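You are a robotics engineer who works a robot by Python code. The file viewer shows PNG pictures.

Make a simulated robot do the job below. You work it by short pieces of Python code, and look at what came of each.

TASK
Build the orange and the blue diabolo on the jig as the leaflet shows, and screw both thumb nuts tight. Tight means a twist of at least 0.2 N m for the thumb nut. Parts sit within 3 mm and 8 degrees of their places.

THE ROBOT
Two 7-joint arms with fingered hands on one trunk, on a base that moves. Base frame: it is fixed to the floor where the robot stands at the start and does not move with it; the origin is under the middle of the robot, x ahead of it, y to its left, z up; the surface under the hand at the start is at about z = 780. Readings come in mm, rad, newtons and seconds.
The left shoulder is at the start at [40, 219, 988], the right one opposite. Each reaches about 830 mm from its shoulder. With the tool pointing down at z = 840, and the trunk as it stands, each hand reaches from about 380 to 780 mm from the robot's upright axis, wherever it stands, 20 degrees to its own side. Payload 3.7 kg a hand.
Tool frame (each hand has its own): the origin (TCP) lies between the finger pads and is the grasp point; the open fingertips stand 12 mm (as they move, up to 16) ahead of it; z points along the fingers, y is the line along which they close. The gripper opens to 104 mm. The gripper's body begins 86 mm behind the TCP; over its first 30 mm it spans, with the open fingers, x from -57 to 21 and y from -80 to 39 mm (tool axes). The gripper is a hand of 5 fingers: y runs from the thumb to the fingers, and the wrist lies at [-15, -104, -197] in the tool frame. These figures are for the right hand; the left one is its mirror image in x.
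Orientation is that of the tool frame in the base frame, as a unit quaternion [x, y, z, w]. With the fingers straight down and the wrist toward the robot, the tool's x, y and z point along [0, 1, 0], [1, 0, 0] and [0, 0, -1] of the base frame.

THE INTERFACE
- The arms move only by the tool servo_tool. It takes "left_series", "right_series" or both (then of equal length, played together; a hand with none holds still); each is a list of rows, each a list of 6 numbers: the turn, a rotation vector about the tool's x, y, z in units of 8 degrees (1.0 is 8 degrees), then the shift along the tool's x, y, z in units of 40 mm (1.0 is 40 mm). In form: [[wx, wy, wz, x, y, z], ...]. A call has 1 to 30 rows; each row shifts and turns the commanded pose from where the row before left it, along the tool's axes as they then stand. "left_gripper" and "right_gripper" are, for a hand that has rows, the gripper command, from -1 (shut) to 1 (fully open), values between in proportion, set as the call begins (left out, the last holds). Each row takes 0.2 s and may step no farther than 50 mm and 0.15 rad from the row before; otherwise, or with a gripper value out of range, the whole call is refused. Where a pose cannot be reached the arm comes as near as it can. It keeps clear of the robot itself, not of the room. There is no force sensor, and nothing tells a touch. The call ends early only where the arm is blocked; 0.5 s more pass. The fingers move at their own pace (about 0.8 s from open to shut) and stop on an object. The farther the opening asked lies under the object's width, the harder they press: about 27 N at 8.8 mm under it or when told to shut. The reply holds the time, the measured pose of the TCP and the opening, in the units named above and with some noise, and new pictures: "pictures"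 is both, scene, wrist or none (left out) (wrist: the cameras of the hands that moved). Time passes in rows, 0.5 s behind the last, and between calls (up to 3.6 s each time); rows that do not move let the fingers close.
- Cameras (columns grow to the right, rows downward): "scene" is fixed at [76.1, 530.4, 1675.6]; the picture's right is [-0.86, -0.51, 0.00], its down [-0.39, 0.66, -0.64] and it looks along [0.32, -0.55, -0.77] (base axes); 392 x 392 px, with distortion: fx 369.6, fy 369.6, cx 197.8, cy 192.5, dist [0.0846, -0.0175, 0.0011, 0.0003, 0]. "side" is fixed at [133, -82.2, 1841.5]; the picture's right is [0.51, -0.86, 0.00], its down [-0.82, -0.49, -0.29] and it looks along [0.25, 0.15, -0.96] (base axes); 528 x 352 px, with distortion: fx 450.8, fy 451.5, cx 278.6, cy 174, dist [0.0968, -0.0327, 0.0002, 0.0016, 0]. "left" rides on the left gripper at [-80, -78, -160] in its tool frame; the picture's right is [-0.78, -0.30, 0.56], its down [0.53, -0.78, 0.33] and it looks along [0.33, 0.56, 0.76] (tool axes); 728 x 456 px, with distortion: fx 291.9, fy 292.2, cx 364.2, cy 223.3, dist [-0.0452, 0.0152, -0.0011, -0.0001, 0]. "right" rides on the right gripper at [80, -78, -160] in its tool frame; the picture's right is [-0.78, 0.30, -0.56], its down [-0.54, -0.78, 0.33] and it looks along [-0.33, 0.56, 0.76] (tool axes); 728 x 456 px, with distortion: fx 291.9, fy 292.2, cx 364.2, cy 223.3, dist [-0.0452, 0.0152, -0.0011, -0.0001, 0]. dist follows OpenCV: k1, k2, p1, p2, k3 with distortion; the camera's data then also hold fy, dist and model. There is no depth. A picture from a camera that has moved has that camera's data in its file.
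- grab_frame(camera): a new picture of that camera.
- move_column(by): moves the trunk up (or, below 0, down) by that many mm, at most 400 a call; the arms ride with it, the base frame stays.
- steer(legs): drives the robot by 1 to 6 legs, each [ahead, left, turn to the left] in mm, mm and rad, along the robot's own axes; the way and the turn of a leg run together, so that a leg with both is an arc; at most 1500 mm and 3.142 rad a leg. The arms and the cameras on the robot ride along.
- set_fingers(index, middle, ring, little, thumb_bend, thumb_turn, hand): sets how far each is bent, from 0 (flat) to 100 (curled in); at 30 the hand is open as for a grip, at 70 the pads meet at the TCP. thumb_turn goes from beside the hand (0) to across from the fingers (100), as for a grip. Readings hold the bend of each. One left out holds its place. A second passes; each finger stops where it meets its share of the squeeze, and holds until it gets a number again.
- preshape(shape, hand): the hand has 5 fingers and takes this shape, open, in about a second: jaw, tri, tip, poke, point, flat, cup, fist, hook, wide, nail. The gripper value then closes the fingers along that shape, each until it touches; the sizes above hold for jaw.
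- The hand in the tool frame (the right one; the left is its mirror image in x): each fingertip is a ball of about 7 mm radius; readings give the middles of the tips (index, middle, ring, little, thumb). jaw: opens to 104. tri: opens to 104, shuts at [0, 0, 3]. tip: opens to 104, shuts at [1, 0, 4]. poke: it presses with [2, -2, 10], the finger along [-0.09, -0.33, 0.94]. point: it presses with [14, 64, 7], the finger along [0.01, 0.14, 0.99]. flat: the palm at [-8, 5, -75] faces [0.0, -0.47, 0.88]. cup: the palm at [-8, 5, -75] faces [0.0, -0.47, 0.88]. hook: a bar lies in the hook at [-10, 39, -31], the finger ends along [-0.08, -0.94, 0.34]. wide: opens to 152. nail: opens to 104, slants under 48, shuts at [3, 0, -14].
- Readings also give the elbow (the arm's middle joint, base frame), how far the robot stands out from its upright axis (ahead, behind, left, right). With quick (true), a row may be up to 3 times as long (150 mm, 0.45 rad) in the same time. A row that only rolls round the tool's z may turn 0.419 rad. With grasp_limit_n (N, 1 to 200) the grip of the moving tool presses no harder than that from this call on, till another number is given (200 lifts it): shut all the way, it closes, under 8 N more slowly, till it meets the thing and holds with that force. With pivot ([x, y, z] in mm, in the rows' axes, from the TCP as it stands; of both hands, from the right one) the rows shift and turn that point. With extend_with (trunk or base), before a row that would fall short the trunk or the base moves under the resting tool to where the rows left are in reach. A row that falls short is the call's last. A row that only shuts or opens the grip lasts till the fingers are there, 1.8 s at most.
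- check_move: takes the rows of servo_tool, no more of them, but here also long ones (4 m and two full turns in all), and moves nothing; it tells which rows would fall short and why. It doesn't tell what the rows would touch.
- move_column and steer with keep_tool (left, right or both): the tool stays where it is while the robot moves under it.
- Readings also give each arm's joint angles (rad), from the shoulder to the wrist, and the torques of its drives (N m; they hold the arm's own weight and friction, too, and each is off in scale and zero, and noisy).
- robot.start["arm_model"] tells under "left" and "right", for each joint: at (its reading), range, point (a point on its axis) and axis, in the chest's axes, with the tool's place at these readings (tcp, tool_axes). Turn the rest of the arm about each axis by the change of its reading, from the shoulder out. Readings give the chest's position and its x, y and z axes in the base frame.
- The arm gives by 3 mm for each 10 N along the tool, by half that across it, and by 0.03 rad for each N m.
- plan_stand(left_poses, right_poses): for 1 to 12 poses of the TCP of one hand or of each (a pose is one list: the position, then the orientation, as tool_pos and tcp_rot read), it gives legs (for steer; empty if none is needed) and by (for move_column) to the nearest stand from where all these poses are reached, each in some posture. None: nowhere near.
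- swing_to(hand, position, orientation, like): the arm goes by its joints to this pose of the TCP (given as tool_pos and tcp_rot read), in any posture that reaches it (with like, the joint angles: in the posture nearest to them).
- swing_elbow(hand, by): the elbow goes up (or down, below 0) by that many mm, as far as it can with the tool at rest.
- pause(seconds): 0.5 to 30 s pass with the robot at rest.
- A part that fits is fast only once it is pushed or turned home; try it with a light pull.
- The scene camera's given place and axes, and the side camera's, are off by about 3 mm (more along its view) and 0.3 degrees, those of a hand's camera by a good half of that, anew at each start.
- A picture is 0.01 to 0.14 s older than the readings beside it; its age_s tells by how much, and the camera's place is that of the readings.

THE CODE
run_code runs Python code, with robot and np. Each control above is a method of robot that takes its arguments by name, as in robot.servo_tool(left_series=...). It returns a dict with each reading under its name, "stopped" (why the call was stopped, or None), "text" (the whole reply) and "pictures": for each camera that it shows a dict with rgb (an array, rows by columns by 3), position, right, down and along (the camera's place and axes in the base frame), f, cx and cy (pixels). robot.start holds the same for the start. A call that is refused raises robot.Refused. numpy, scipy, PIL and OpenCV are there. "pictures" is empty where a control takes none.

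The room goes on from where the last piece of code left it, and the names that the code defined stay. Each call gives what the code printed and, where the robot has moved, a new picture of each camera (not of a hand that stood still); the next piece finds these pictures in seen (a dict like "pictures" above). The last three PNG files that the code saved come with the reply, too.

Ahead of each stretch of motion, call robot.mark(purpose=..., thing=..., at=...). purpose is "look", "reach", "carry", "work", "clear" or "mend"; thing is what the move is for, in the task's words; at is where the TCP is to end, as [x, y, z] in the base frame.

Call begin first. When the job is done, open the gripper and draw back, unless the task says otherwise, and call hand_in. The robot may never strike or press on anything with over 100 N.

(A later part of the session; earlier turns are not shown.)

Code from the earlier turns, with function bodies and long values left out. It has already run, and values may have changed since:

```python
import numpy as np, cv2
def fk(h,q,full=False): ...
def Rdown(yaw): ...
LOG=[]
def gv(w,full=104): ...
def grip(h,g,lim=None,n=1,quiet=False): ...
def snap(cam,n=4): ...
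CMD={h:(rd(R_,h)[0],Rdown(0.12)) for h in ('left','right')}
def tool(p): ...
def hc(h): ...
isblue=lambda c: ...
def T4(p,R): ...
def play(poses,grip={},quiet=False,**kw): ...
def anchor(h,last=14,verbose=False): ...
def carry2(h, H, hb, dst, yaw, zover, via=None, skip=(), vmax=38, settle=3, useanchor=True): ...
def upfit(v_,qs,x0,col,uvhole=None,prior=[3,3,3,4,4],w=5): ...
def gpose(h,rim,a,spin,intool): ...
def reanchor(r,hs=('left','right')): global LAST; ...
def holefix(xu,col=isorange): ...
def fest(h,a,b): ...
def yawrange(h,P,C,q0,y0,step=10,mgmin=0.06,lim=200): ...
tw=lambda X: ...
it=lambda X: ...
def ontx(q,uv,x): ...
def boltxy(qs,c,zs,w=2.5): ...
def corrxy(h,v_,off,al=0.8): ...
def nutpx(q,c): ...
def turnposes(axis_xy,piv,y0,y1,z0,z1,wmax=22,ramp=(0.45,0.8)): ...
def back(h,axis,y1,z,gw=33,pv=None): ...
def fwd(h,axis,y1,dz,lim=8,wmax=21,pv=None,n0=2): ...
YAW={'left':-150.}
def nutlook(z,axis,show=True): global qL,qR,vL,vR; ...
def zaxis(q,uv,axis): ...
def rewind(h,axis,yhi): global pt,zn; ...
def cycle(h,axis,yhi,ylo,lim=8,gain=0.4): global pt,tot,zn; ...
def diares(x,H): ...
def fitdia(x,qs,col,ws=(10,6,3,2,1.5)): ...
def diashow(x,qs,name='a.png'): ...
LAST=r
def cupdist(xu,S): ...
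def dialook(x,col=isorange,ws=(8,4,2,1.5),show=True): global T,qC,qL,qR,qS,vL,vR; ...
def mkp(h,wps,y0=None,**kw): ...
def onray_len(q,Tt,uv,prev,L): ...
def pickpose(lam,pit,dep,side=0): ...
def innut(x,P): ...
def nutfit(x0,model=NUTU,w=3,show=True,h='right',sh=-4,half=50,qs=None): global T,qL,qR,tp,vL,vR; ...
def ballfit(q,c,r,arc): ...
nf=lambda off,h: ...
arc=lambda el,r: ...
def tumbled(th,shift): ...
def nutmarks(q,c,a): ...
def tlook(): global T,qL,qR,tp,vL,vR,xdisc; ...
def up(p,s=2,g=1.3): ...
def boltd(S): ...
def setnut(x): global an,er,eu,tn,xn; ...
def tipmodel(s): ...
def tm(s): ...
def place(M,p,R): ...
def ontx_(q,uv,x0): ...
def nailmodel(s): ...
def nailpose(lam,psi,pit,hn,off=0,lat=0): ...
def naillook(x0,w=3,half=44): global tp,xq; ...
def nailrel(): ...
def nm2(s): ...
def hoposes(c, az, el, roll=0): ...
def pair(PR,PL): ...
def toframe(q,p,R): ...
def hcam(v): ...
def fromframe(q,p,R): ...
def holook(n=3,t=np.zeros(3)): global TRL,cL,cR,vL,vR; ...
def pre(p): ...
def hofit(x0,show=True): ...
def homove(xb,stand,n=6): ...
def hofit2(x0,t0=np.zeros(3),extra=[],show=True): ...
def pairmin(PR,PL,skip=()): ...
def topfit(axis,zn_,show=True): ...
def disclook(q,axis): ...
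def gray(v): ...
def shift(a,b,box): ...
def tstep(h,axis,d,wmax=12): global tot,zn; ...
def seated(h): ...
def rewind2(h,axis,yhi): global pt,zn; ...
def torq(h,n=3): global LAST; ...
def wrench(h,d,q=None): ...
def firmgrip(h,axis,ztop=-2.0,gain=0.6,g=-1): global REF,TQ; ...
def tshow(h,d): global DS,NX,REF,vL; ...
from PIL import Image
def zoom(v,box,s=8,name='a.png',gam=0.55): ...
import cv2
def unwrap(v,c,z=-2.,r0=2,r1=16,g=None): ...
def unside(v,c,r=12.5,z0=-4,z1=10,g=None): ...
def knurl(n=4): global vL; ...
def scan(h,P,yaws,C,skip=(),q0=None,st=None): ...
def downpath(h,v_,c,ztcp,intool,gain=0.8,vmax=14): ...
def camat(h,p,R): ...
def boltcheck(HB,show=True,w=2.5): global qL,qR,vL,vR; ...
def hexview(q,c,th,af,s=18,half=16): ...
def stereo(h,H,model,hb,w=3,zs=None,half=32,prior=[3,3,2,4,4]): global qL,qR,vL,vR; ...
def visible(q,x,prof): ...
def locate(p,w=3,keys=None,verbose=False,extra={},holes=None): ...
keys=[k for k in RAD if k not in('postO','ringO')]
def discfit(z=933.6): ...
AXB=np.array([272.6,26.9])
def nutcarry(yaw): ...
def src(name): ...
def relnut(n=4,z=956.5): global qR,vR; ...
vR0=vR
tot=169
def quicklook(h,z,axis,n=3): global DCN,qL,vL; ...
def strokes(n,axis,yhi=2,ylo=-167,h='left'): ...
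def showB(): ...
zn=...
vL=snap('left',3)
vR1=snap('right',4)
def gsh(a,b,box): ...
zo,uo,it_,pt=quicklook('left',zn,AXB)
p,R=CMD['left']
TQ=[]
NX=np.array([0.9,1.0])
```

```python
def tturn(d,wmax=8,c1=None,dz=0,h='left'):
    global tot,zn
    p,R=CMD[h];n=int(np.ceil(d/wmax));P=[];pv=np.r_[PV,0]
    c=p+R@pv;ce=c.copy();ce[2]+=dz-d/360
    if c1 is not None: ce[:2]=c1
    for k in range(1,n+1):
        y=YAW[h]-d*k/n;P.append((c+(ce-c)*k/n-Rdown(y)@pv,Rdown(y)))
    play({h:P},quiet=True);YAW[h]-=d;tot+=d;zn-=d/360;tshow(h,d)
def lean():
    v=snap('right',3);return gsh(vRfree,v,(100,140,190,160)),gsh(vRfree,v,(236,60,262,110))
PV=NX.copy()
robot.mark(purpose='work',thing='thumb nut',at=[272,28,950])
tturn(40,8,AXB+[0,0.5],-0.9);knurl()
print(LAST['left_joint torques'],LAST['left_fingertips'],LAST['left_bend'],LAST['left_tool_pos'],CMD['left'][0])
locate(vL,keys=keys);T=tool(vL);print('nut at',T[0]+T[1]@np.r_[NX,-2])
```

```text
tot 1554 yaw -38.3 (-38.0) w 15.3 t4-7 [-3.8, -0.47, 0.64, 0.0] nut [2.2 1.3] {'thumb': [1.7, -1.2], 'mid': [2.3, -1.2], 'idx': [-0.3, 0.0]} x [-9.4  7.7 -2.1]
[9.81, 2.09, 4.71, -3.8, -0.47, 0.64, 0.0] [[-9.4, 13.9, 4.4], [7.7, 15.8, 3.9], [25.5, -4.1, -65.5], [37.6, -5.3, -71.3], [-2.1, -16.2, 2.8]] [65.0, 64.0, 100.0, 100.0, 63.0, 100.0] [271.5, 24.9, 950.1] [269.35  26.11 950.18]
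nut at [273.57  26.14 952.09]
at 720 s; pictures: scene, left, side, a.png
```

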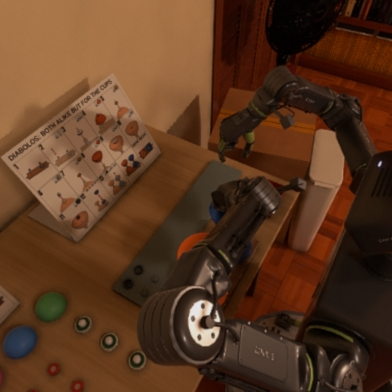

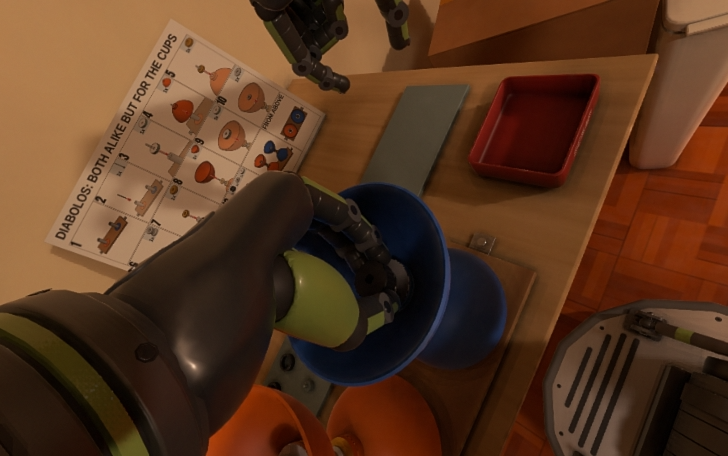

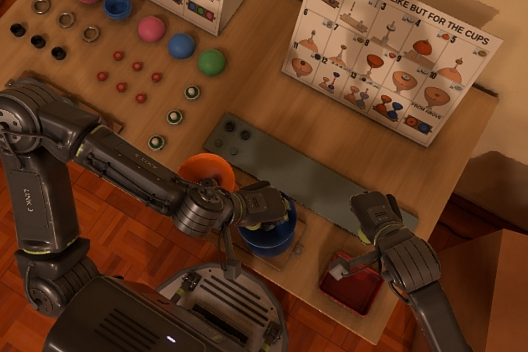

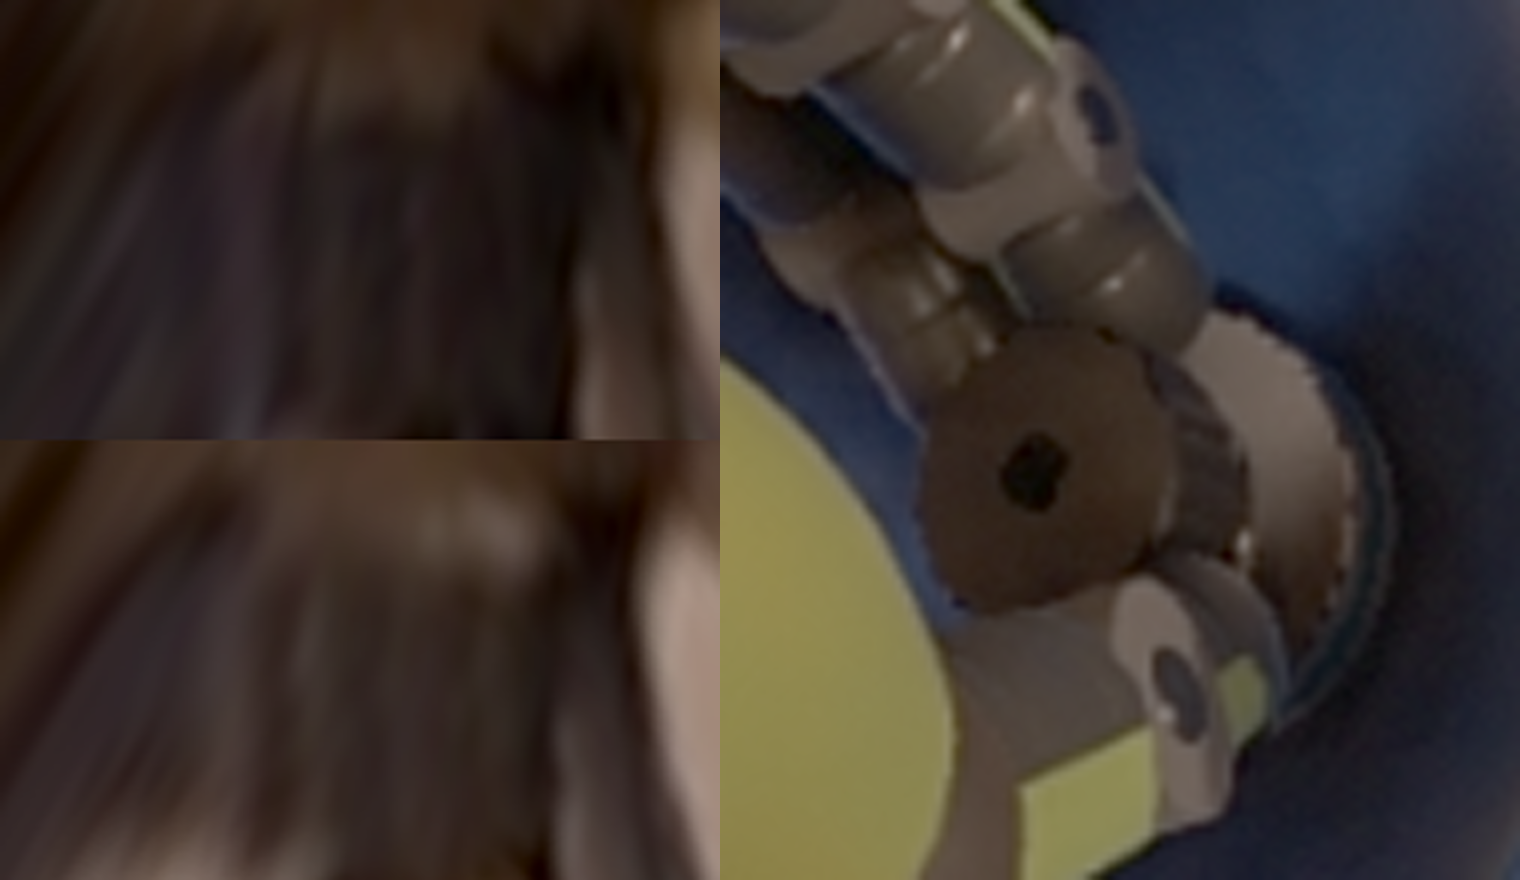

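```python
PV=NX.copy()
tturn(20,7);knurl()
print(LAST['left_joint torques'],LAST['left_fingertips'],LAST['left_bend'],LAST['left_tool_pos'],CMD['left'][0])
locate(vL,keys=keys);T=tool(vL);print('nut at',T[0]+T[1]@np.r_[NX,-2])
```

```text
tot 1574 yaw -58.1 (-58.0) w 15.2 t4-7 [-2.82, -0.43, 0.6, 0.0] nut [2.3 1.1] {'thumb': [1.5, -1.3], 'mid': [6.7, 5.5], 'idx': [-0.3, -0.2]} x [-9.4  7.7 -2.1]
[10.31, 1.79, 4.62, -2.82, -0.43, 0.6, 0.0] [[-9.4, 13.9, 4.4], [7.7, 15.8, 3.9], [25.5, -4.1, -65.5], [37.6, -5.3, -71.3], [-2.1, -16.2, 2.8]] [65.0, 63.0, 100.0, 100.0, 63.0, 100.0] [270.8, 27.2, 949.6] [269.18  27.   950.13]
nut at [273.53  26.09 952.04]
at 721 s; pictures: scene, left, side, a.png
```

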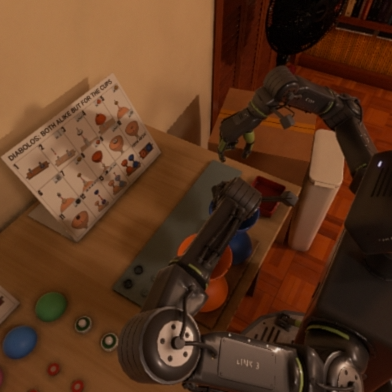

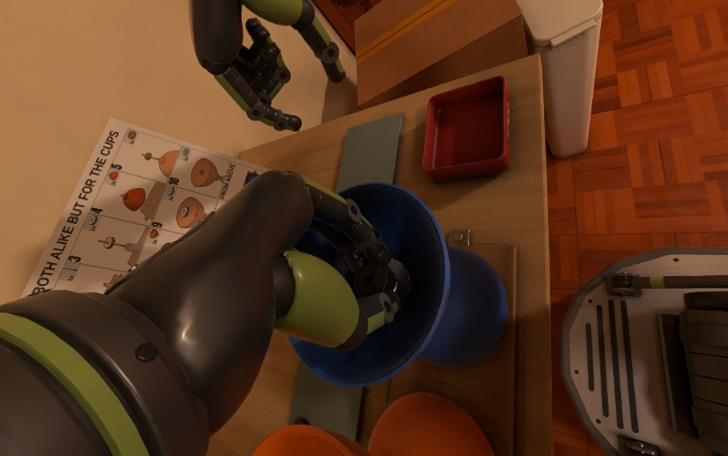

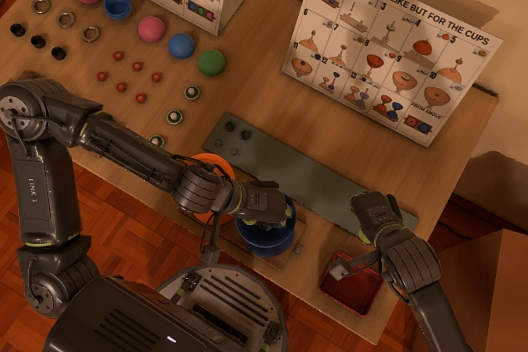

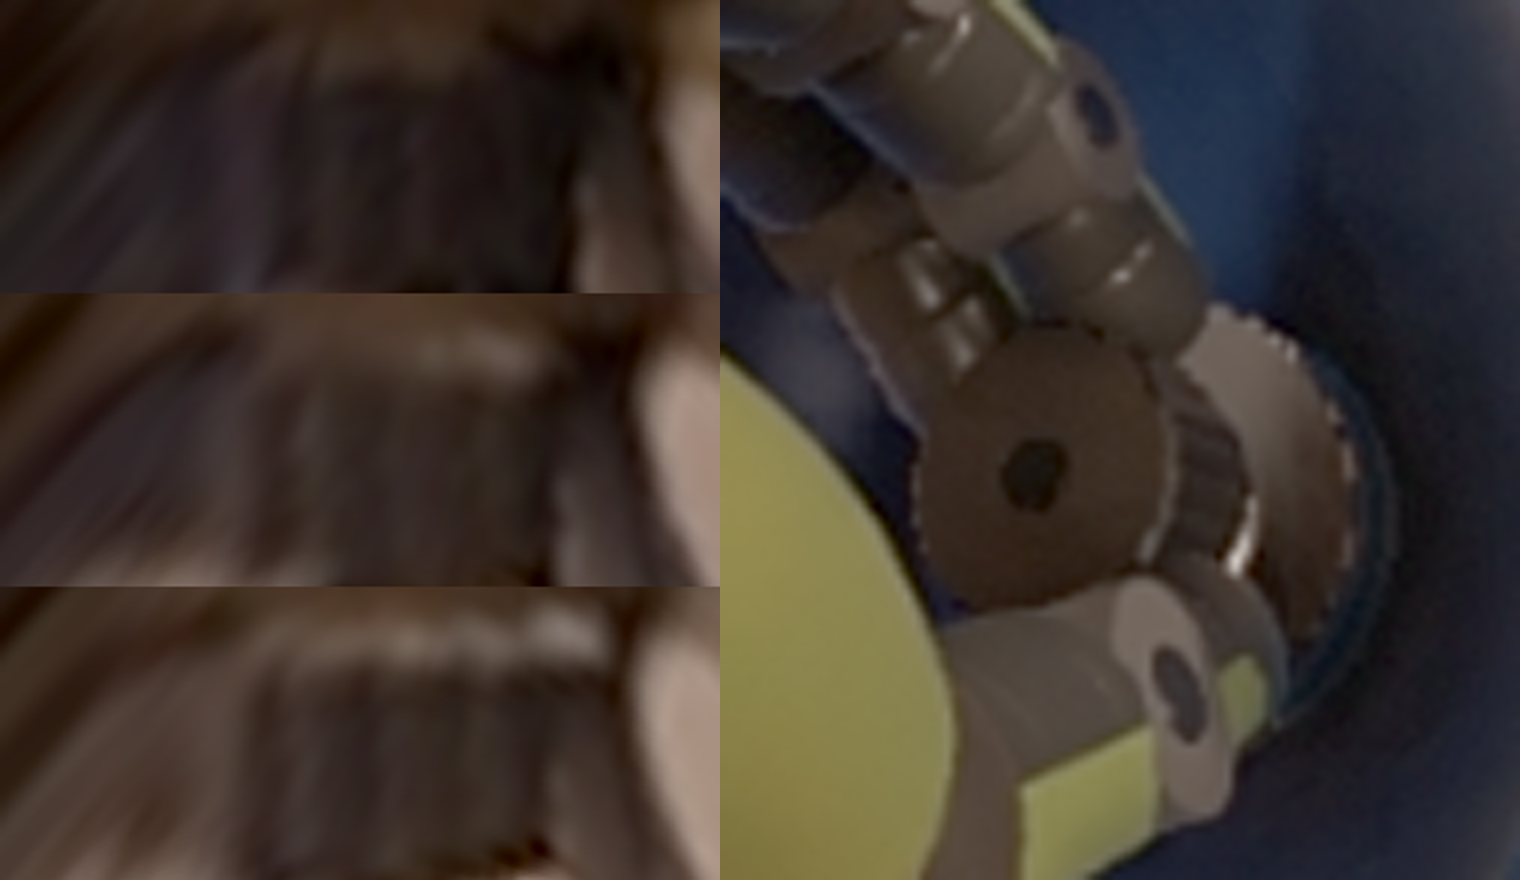

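```python
for d in (25,22):
    NXp=NX.copy();PV=NX.copy()
    tturn(d,7);knurl()
    print(LAST['left_joint torques'],LAST['left_fingertips'],LAST['left_bend'],LAST['left_tool_pos'],CMD['left'][0])
    locate(vL,keys=keys);T=tool(vL);print('nut at',T[0]+T[1]@np.r_[NX,-2])
    if np.linalg.norm(NX-NXp)>1.0 or TQ[-1]<-0.1 or LAST['left_width']<13: print('stop');break
```

```text
tot 1599 yaw -83.1 (-83.0) w 15.1 t4-7 [-1.94, 0.13, 0.69, -0.06] nut [2.5 1.3] {'thumb': [0.8, -1.2], 'mid': [6.3, 2.5], 'idx': [7.0, 4.5]} x [-9.5  7.7 -2.1]
[11.07, -0.05, 5.27, -1.94, 0.13, 0.69, -0.06] [[-9.5, 13.4, 3.2], [7.7, 15.8, 3.9], [25.5, -4.1, -65.5], [37.6, -5.3, -71.3], [-2.1, -16.2, 2.8]] [66.0, 63.0, 100.0, 100.0, 63.0, 100.0] [270.7, 26.7, 949.2] [269.3   28.09 950.06]
nut at [273.27  25.64 951.57]
tot 1621 yaw -105.1 (-105.0) w 14.5 t4-7 [-1.07, 0.39, 0.55, -0.12] nut [2.3 1.2] {'thumb': [1.7, -1.7], 'mid': [4.8, 0.7], 'idx': [7.0, 4.5]} x [-9.5  7.7 -2.1]
[12.51, 0.52, 5.8, -1.07, 0.39, 0.55, -0.12] [[-9.5, 13.4, 3.2], [7.7, 15.8, 3.9], [25.5, -4.1, -65.5], [37.6, -5.3, -71.3], [-2.1, -16.2, 2.8]] [66.0, 64.0, 100.0, 100.0, 63.0, 100.0] [271.1, 27.5, 949.3] [269.86  29.02 950.  ]
nut at [272.94  25.72 952.27]
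stop
at 723 s; pictures: scene, left, side, a.png
```

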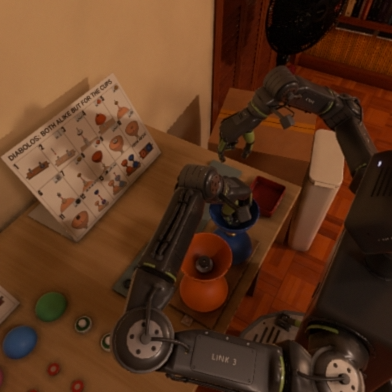

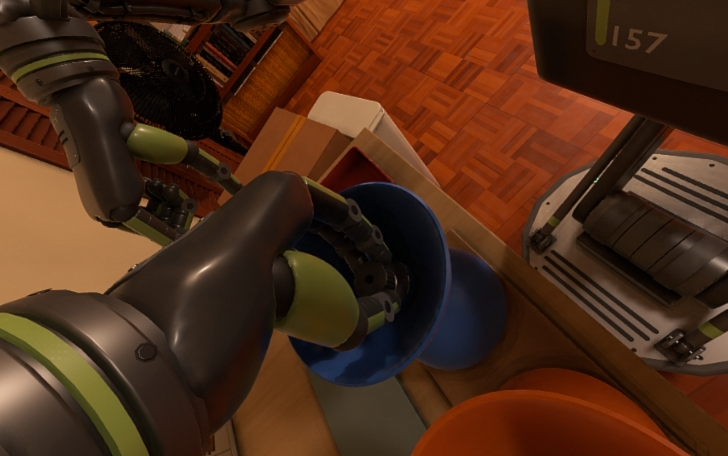

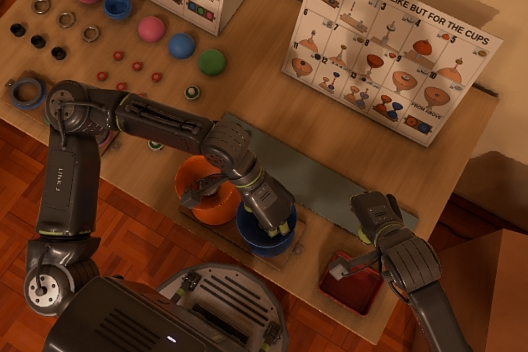

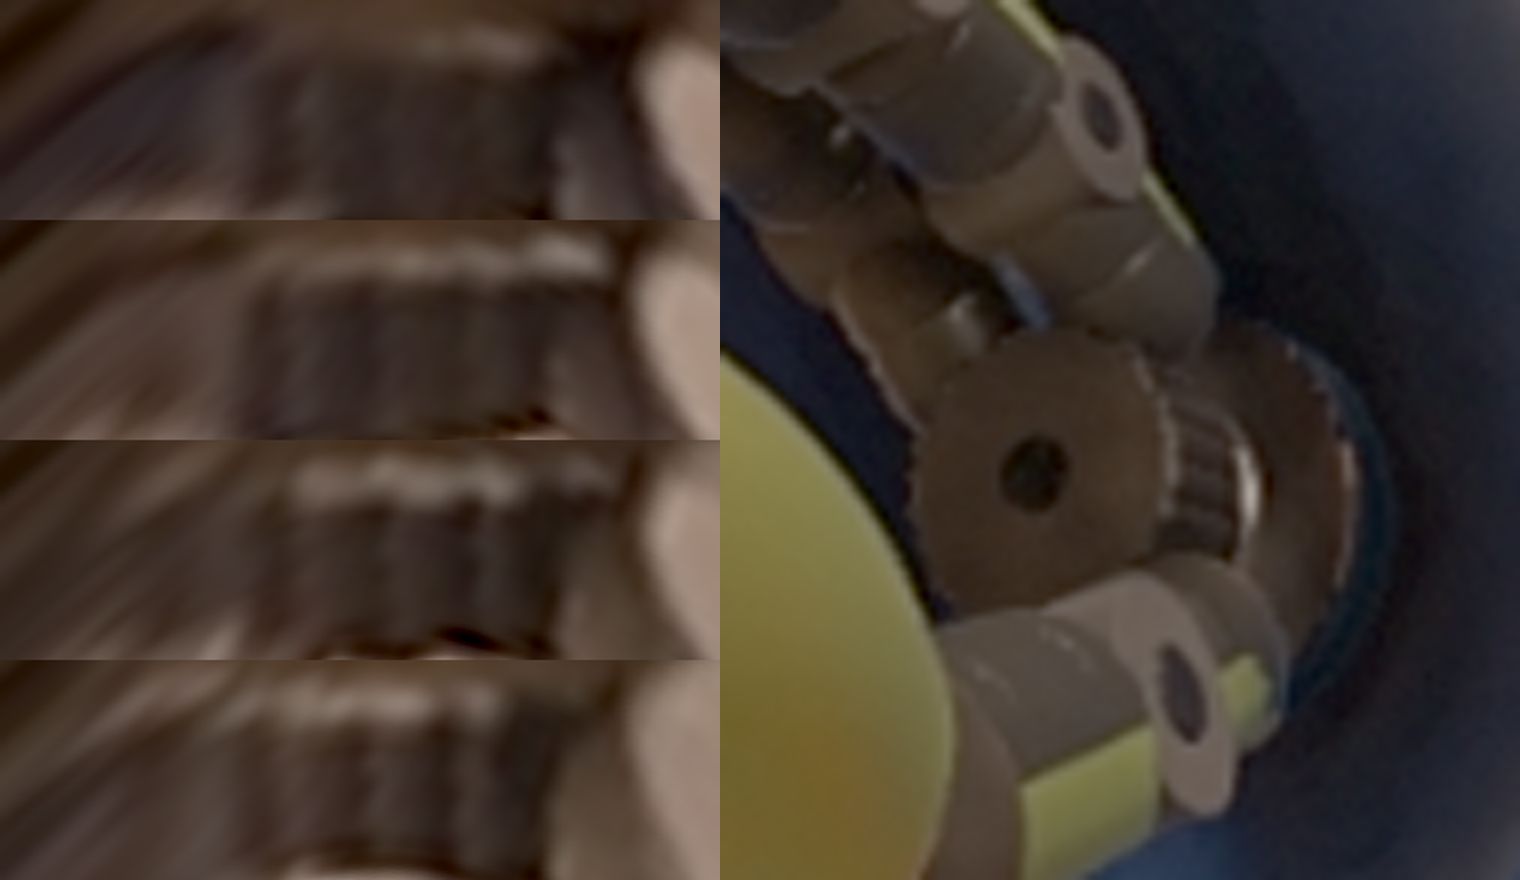

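```python
NXp=NX.copy();PV=NX.copy()
tturn(22,6);knurl()
print(LAST['left_joint torques'],LAST['left_fingertips'],LAST['left_bend'],LAST['left_tool_pos'],CMD['left'][0])
locate(vL,keys=keys);T=tool(vL);print('nut at',T[0]+T[1]@np.r_[NX,-2])
q=np.array(LAST['left_joint angles']);p_,Rt,pts,axs=fk('left',q,True)
print((np.c_[np.cross(axs,p_-pts)@Rt/1000,axs@Rt]).round(3))
```

```text
tot 1643 yaw -126.8 (-127.0) w 14.9 t4-7 [-0.47, 0.75, 0.02, -0.04] nut [0.9 1.1] {'thumb': [0.8, -0.5], 'mid': [1.8, -0.3], 'idx': [7.0, 3.0]} x [-8.   7.8 -1.4]
[14.09, 0.99, 6.04, -0.47, 0.75, 0.02, -0.04] [[-8.0, 14.3, 3.5], [7.8, 14.5, 2.7], [25.5, -4.1, -65.5], [37.6, -5.3, -71.3], [-1.4, -17.0, 2.8]] [65.0, 64.0, 100.0, 100.0, 63.0, 100.0] [271.2, 28.2, 949.7] [270.66  29.61 949.94]
nut at [271.99  26.35 952.61]
[[ 0.03 -0.02 -0.29  0.6   0.8   0.01]
 [ 0.03 -0.37 -0.06 -0.2   0.15 -0.97]
 [ 0.03  0.11 -0.33 -0.51  0.83  0.23]
 [-0.26  0.15  0.11  0.36 -0.04  0.93]
 [-0.15  0.14 -0.09 -0.72 -0.64  0.25]
 [ 0.16  0.14 -0.06 -0.68  0.59 -0.44]
 [-0.04  0.01 -0.01 -0.   -0.6  -0.8 ]]
at 724 s; pictures: scene, left, side, a.png
```

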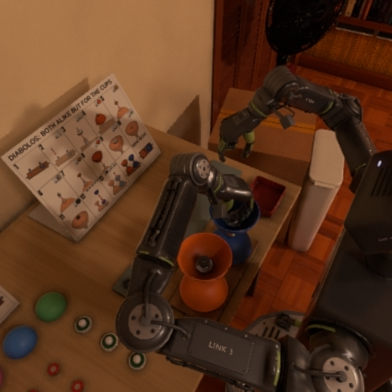

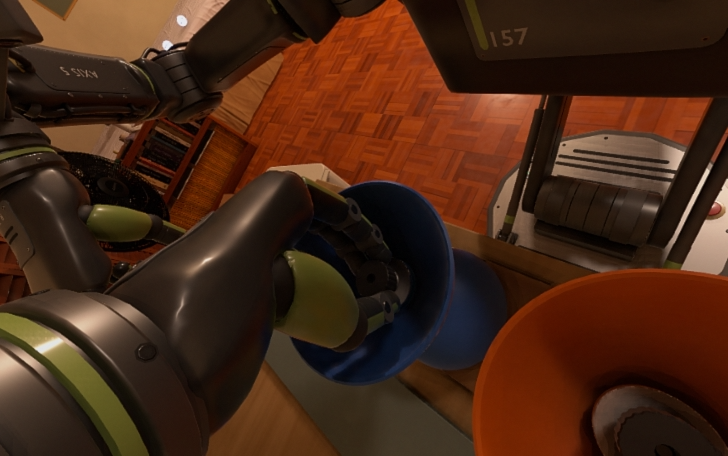

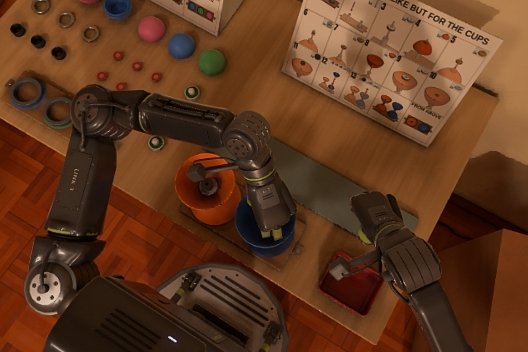

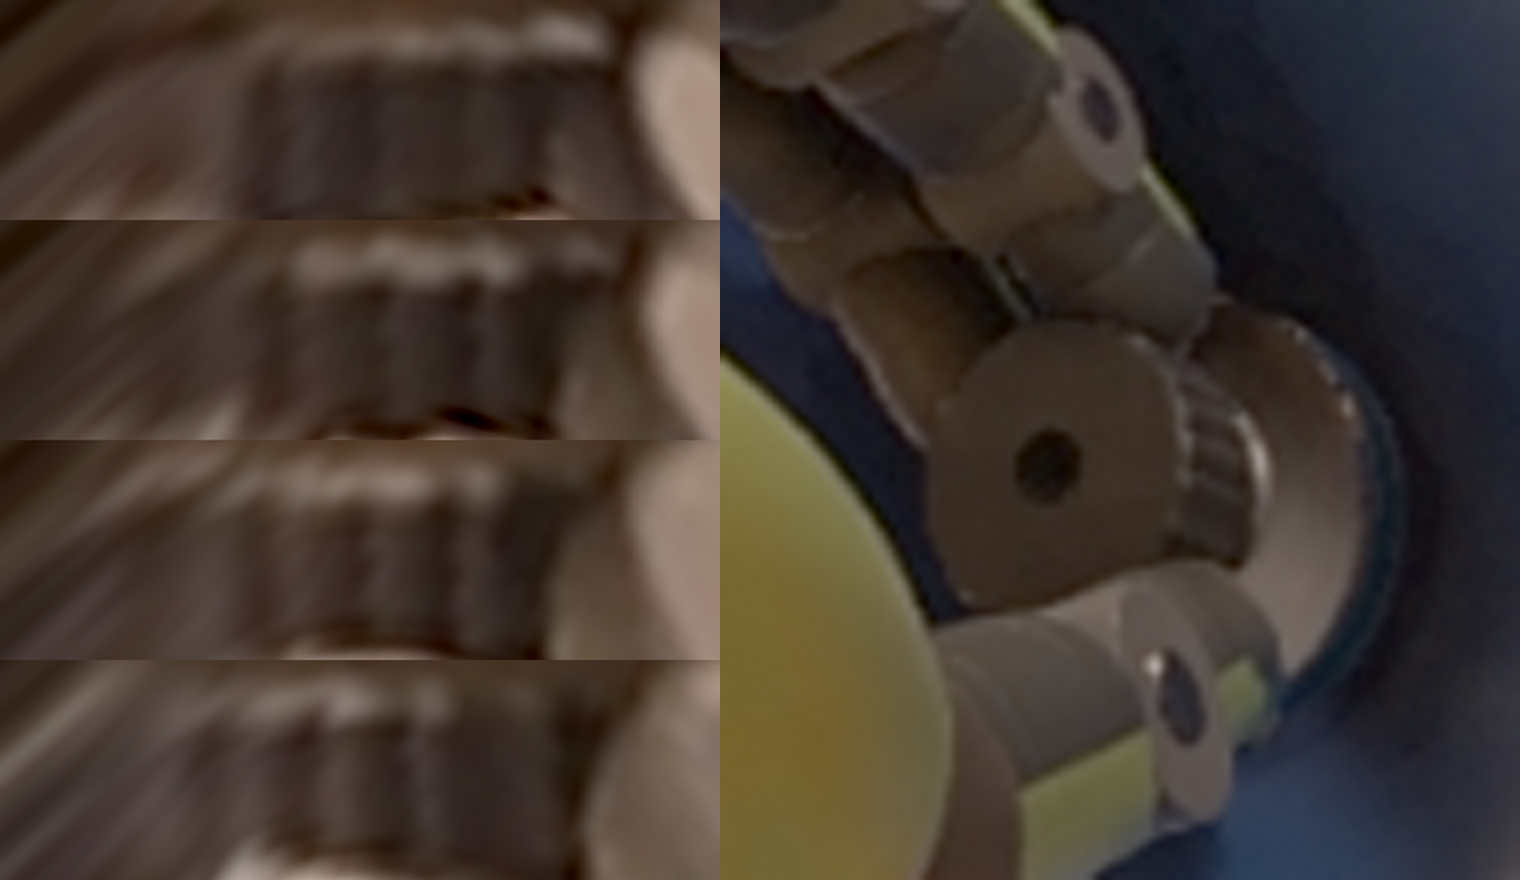

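```python
NXp=NX.copy();PV=NX.copy()
tturn(16,5.5,AXB+[0,0.6]);knurl()
print(LAST['left_joint torques'],LAST['left_fingertips'],LAST['left_bend'],LAST['left_tool_pos'],CMD['left'][0])
locate(vL,keys=keys);T=tool(vL);print('nut at',T[0]+T[1]@np.r_[NX,-2])
o=np.r_[[LAST['left_joint torques']],torq('left',1)]
```

```text
tot 1659 yaw -143.0 (-143.0) w 15.0 t4-7 [-0.56, 0.45, 0.38, -0.14] nut [2.1 1.8] {'thumb': [1.2, -1.5], 'mid': [7.0, -7.0], 'idx': [7.0, -5.3]} x [-10.   12.   -2.2]
[13.28, 1.16, 5.33, -0.56, 0.45, 0.38, -0.14] [[-10.0, 14.2, 4.3], [12.0, 13.8, 2.5], [25.5, -4.1, -65.5], [37.6, -5.3, -71.3], [-2.2, -15.4, 3.1]] [64.0, 66.0, 100.0, 100.0, 63.0, 100.0] [272.3, 28.3, 949.8] [272.95  28.91 949.89]
nut at [272.21  25.76 951.64]
t7 [-0.08] mean [13.91  1.23  5.04 -0.2   0.44  0.56 -0.08] w 14.5 [[-10.0, 14.2, 4.3], [12.0, 13.8, 2.5], [-2.3, -14.9, 3.1]] [65.0, 65.0, 100.0, 100.0, 63.0, 100.0]
at 726 s; pictures: scene, left, side, a.png
```

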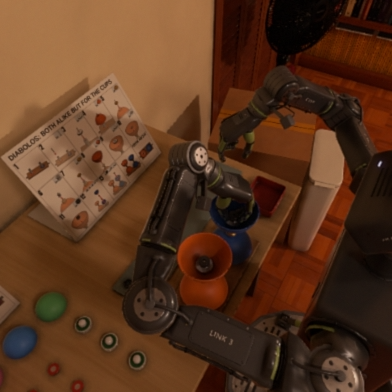

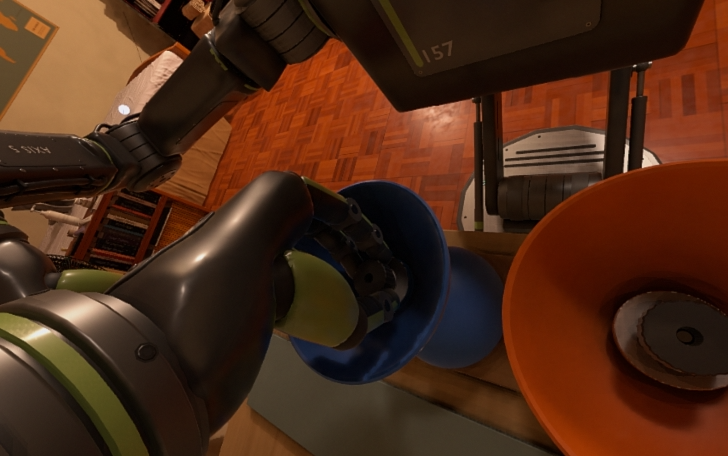

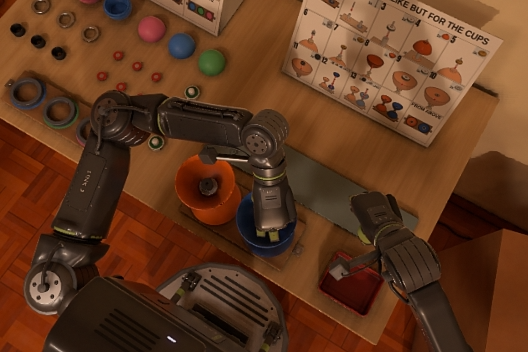

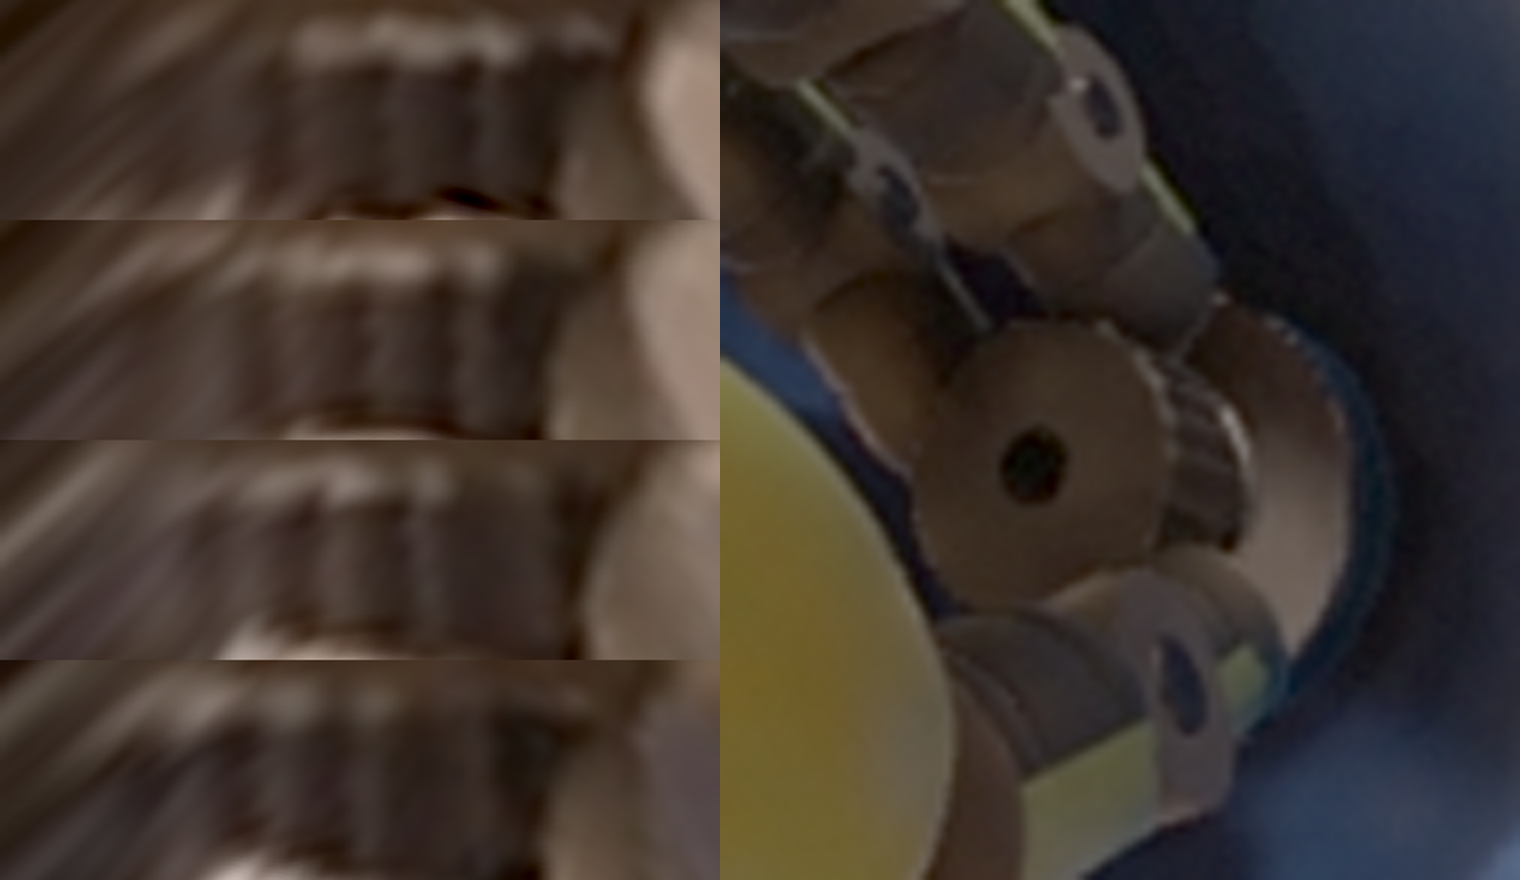

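```python
for d in (8,7):
    NXp=NX.copy();PV=NX.copy()
    tturn(d,4);knurl()
    t=np.array(LAST['left_fingertips'])
    print(LAST['left_joint torques'],t[[0,1,4]].tolist(),LAST['left_bend'],LAST['left_tool_pos'],CMD['left'][0])
    locate(vL,keys=keys);T=tool(vL);print('nut at',T[0]+T[1]@np.r_[NX,-2])
    if np.linalg.norm(NX-NXp)>1.0 or NX[0]>3.0 or TQ[-1]<-0.19 or LAST['left_width']<13 or t[1,0]>14 or t[4,0]<-4.5: print('stop');break
```

```text
tot 1667 yaw -150.5 (-151.0) w 14.0 t4-7 [-0.51, 0.45, 0.28, -0.15] nut [1.4 1.6] {'thumb': [-1.7, 0.3], 'mid': [2.5, -1.2], 'idx': [5.0, -6.8]} x [-10.    8.3  -0.1]
[14.6, 1.63, 5.5, -0.51, 0.45, 0.28, -0.15] [[-10.0, 14.2, 4.3], [8.3, 15.7, 3.3], [-0.1, -16.0, 3.6]] [65.0, 64.0, 100.0, 100.0, 63.0, 100.0] [272.3, 27.6, 949.2] [273.34  28.86 949.87]
nut at [272.4   25.73 951.72]
tot 1674 yaw -157.6 (-158.0) w 14.0 t4-7 [-0.6, 0.65, 0.13, -0.22] nut [1.3 1.8] {'thumb': [-4.0, 1.5], 'mid': [2.2, -0.7], 'idx': [5.2, -7.0]} x [-10.    8.3  -0.1]
[14.14, 1.87, 5.7, -0.6, 0.65, 0.13, -0.22] [[-10.0, 14.2, 4.3], [8.3, 15.7, 3.3], [-0.1, -16.0, 3.6]] [64.0, 64.0, 100.0, 100.0, 63.0, 100.0] [272.5, 27.4, 949.1] [273.57  28.75 949.85]
nut at [272.46  25.8  951.67]
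stop
at 727 s; pictures: scene, left, side, a.png
```

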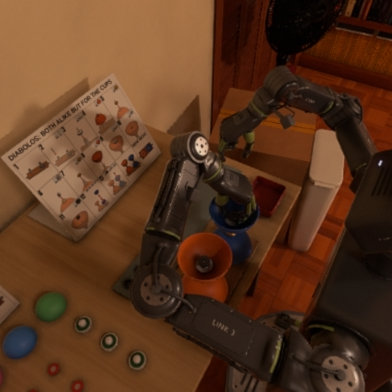

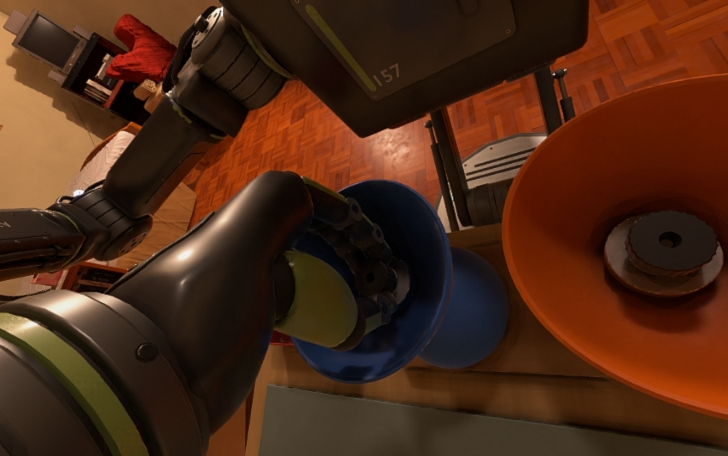

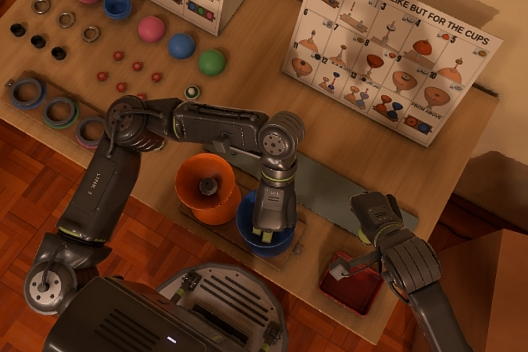

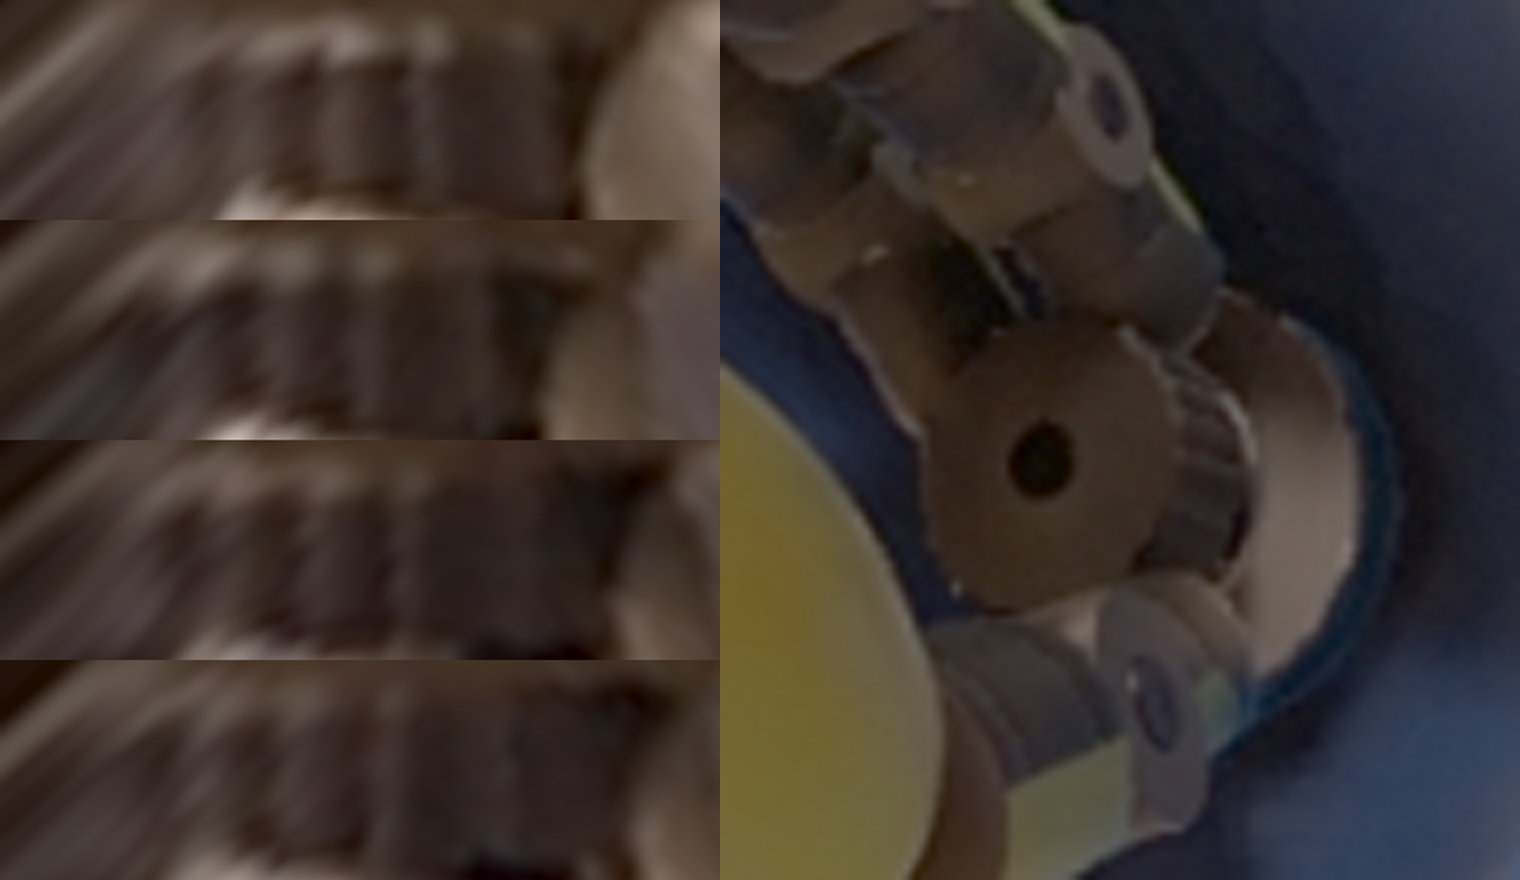

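```python
o=np.r_[[LAST['left_joint torques']],torq('left',1)]
robot.mark(purpose='clear',thing='thumb nut',at=[273,28,950])
r=grip('left',gv(34),n=3,quiet=True)
o2=np.r_[[LAST['left_joint torques']],torq('left',1)]
print(o,o2)
wrench('left',o.mean(0)-o2.mean(0))
print(LAST['left_fingertips'],LAST['left_width'])
xB=dialook(np.r_[AXB,878,0,0],col=isblue);print(xB)
```

```text
t7 [-0.18] mean [14.61  1.77  5.43 -0.55  0.52  0.1  -0.18] w 14.0 [[-10.0, 14.2, 4.3], [8.3, 15.7, 3.3], [-0.1, -16.0, 3.6]] [64.0, 64.0, 100.0, 100.0, 64.0, 100.0]
t7 [0.1] mean [14.5   2.02  5.6  -0.41  0.73  0.32  0.1 ] w 33.4 [[-8.3, 23.7, 4.0], [7.6, 23.8, 4.0], [0.4, -25.4, 3.4]] [57.0, 57.0, 95.0, 96.0, 57.0, 100.0]
[[14.14  1.87  5.7  -0.6   0.65  0.13 -0.22]
 [14.61  1.77  5.43 -0.55  0.52  0.1  -0.18]] [[14.52  1.72  5.54 -0.37  0.76  0.34  0.11]
 [14.5   2.02  5.6  -0.41  0.73  0.32  0.1 ]]
wrench on nut (tool axes) F [ 0.3 -1.  -0.1] M [0.09 0.03 0.33] sd Mz 0.033 res [-0.3  -0.04 -0.05 -0.25  0.02 -0.02 -0.  ]
[[-8.3, 23.7, 4.0], [7.6, 23.8, 4.0], [25.2, -6.5, -55.3], [35.5, -9.1, -62.3], [0.4, -25.4, 3.4]] 33.4
tcp [274.19  27.65 949.48] dia [272.82  26.99 878.07  -0.01   0.  ] e 0.20 tilt 0.0 dir 154 head top [272.82  26.99 854.07]
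[272.82  26.99 878.07  -0.01   0.  ]
at 730 s; pictures: scene, left, side, a.png
```

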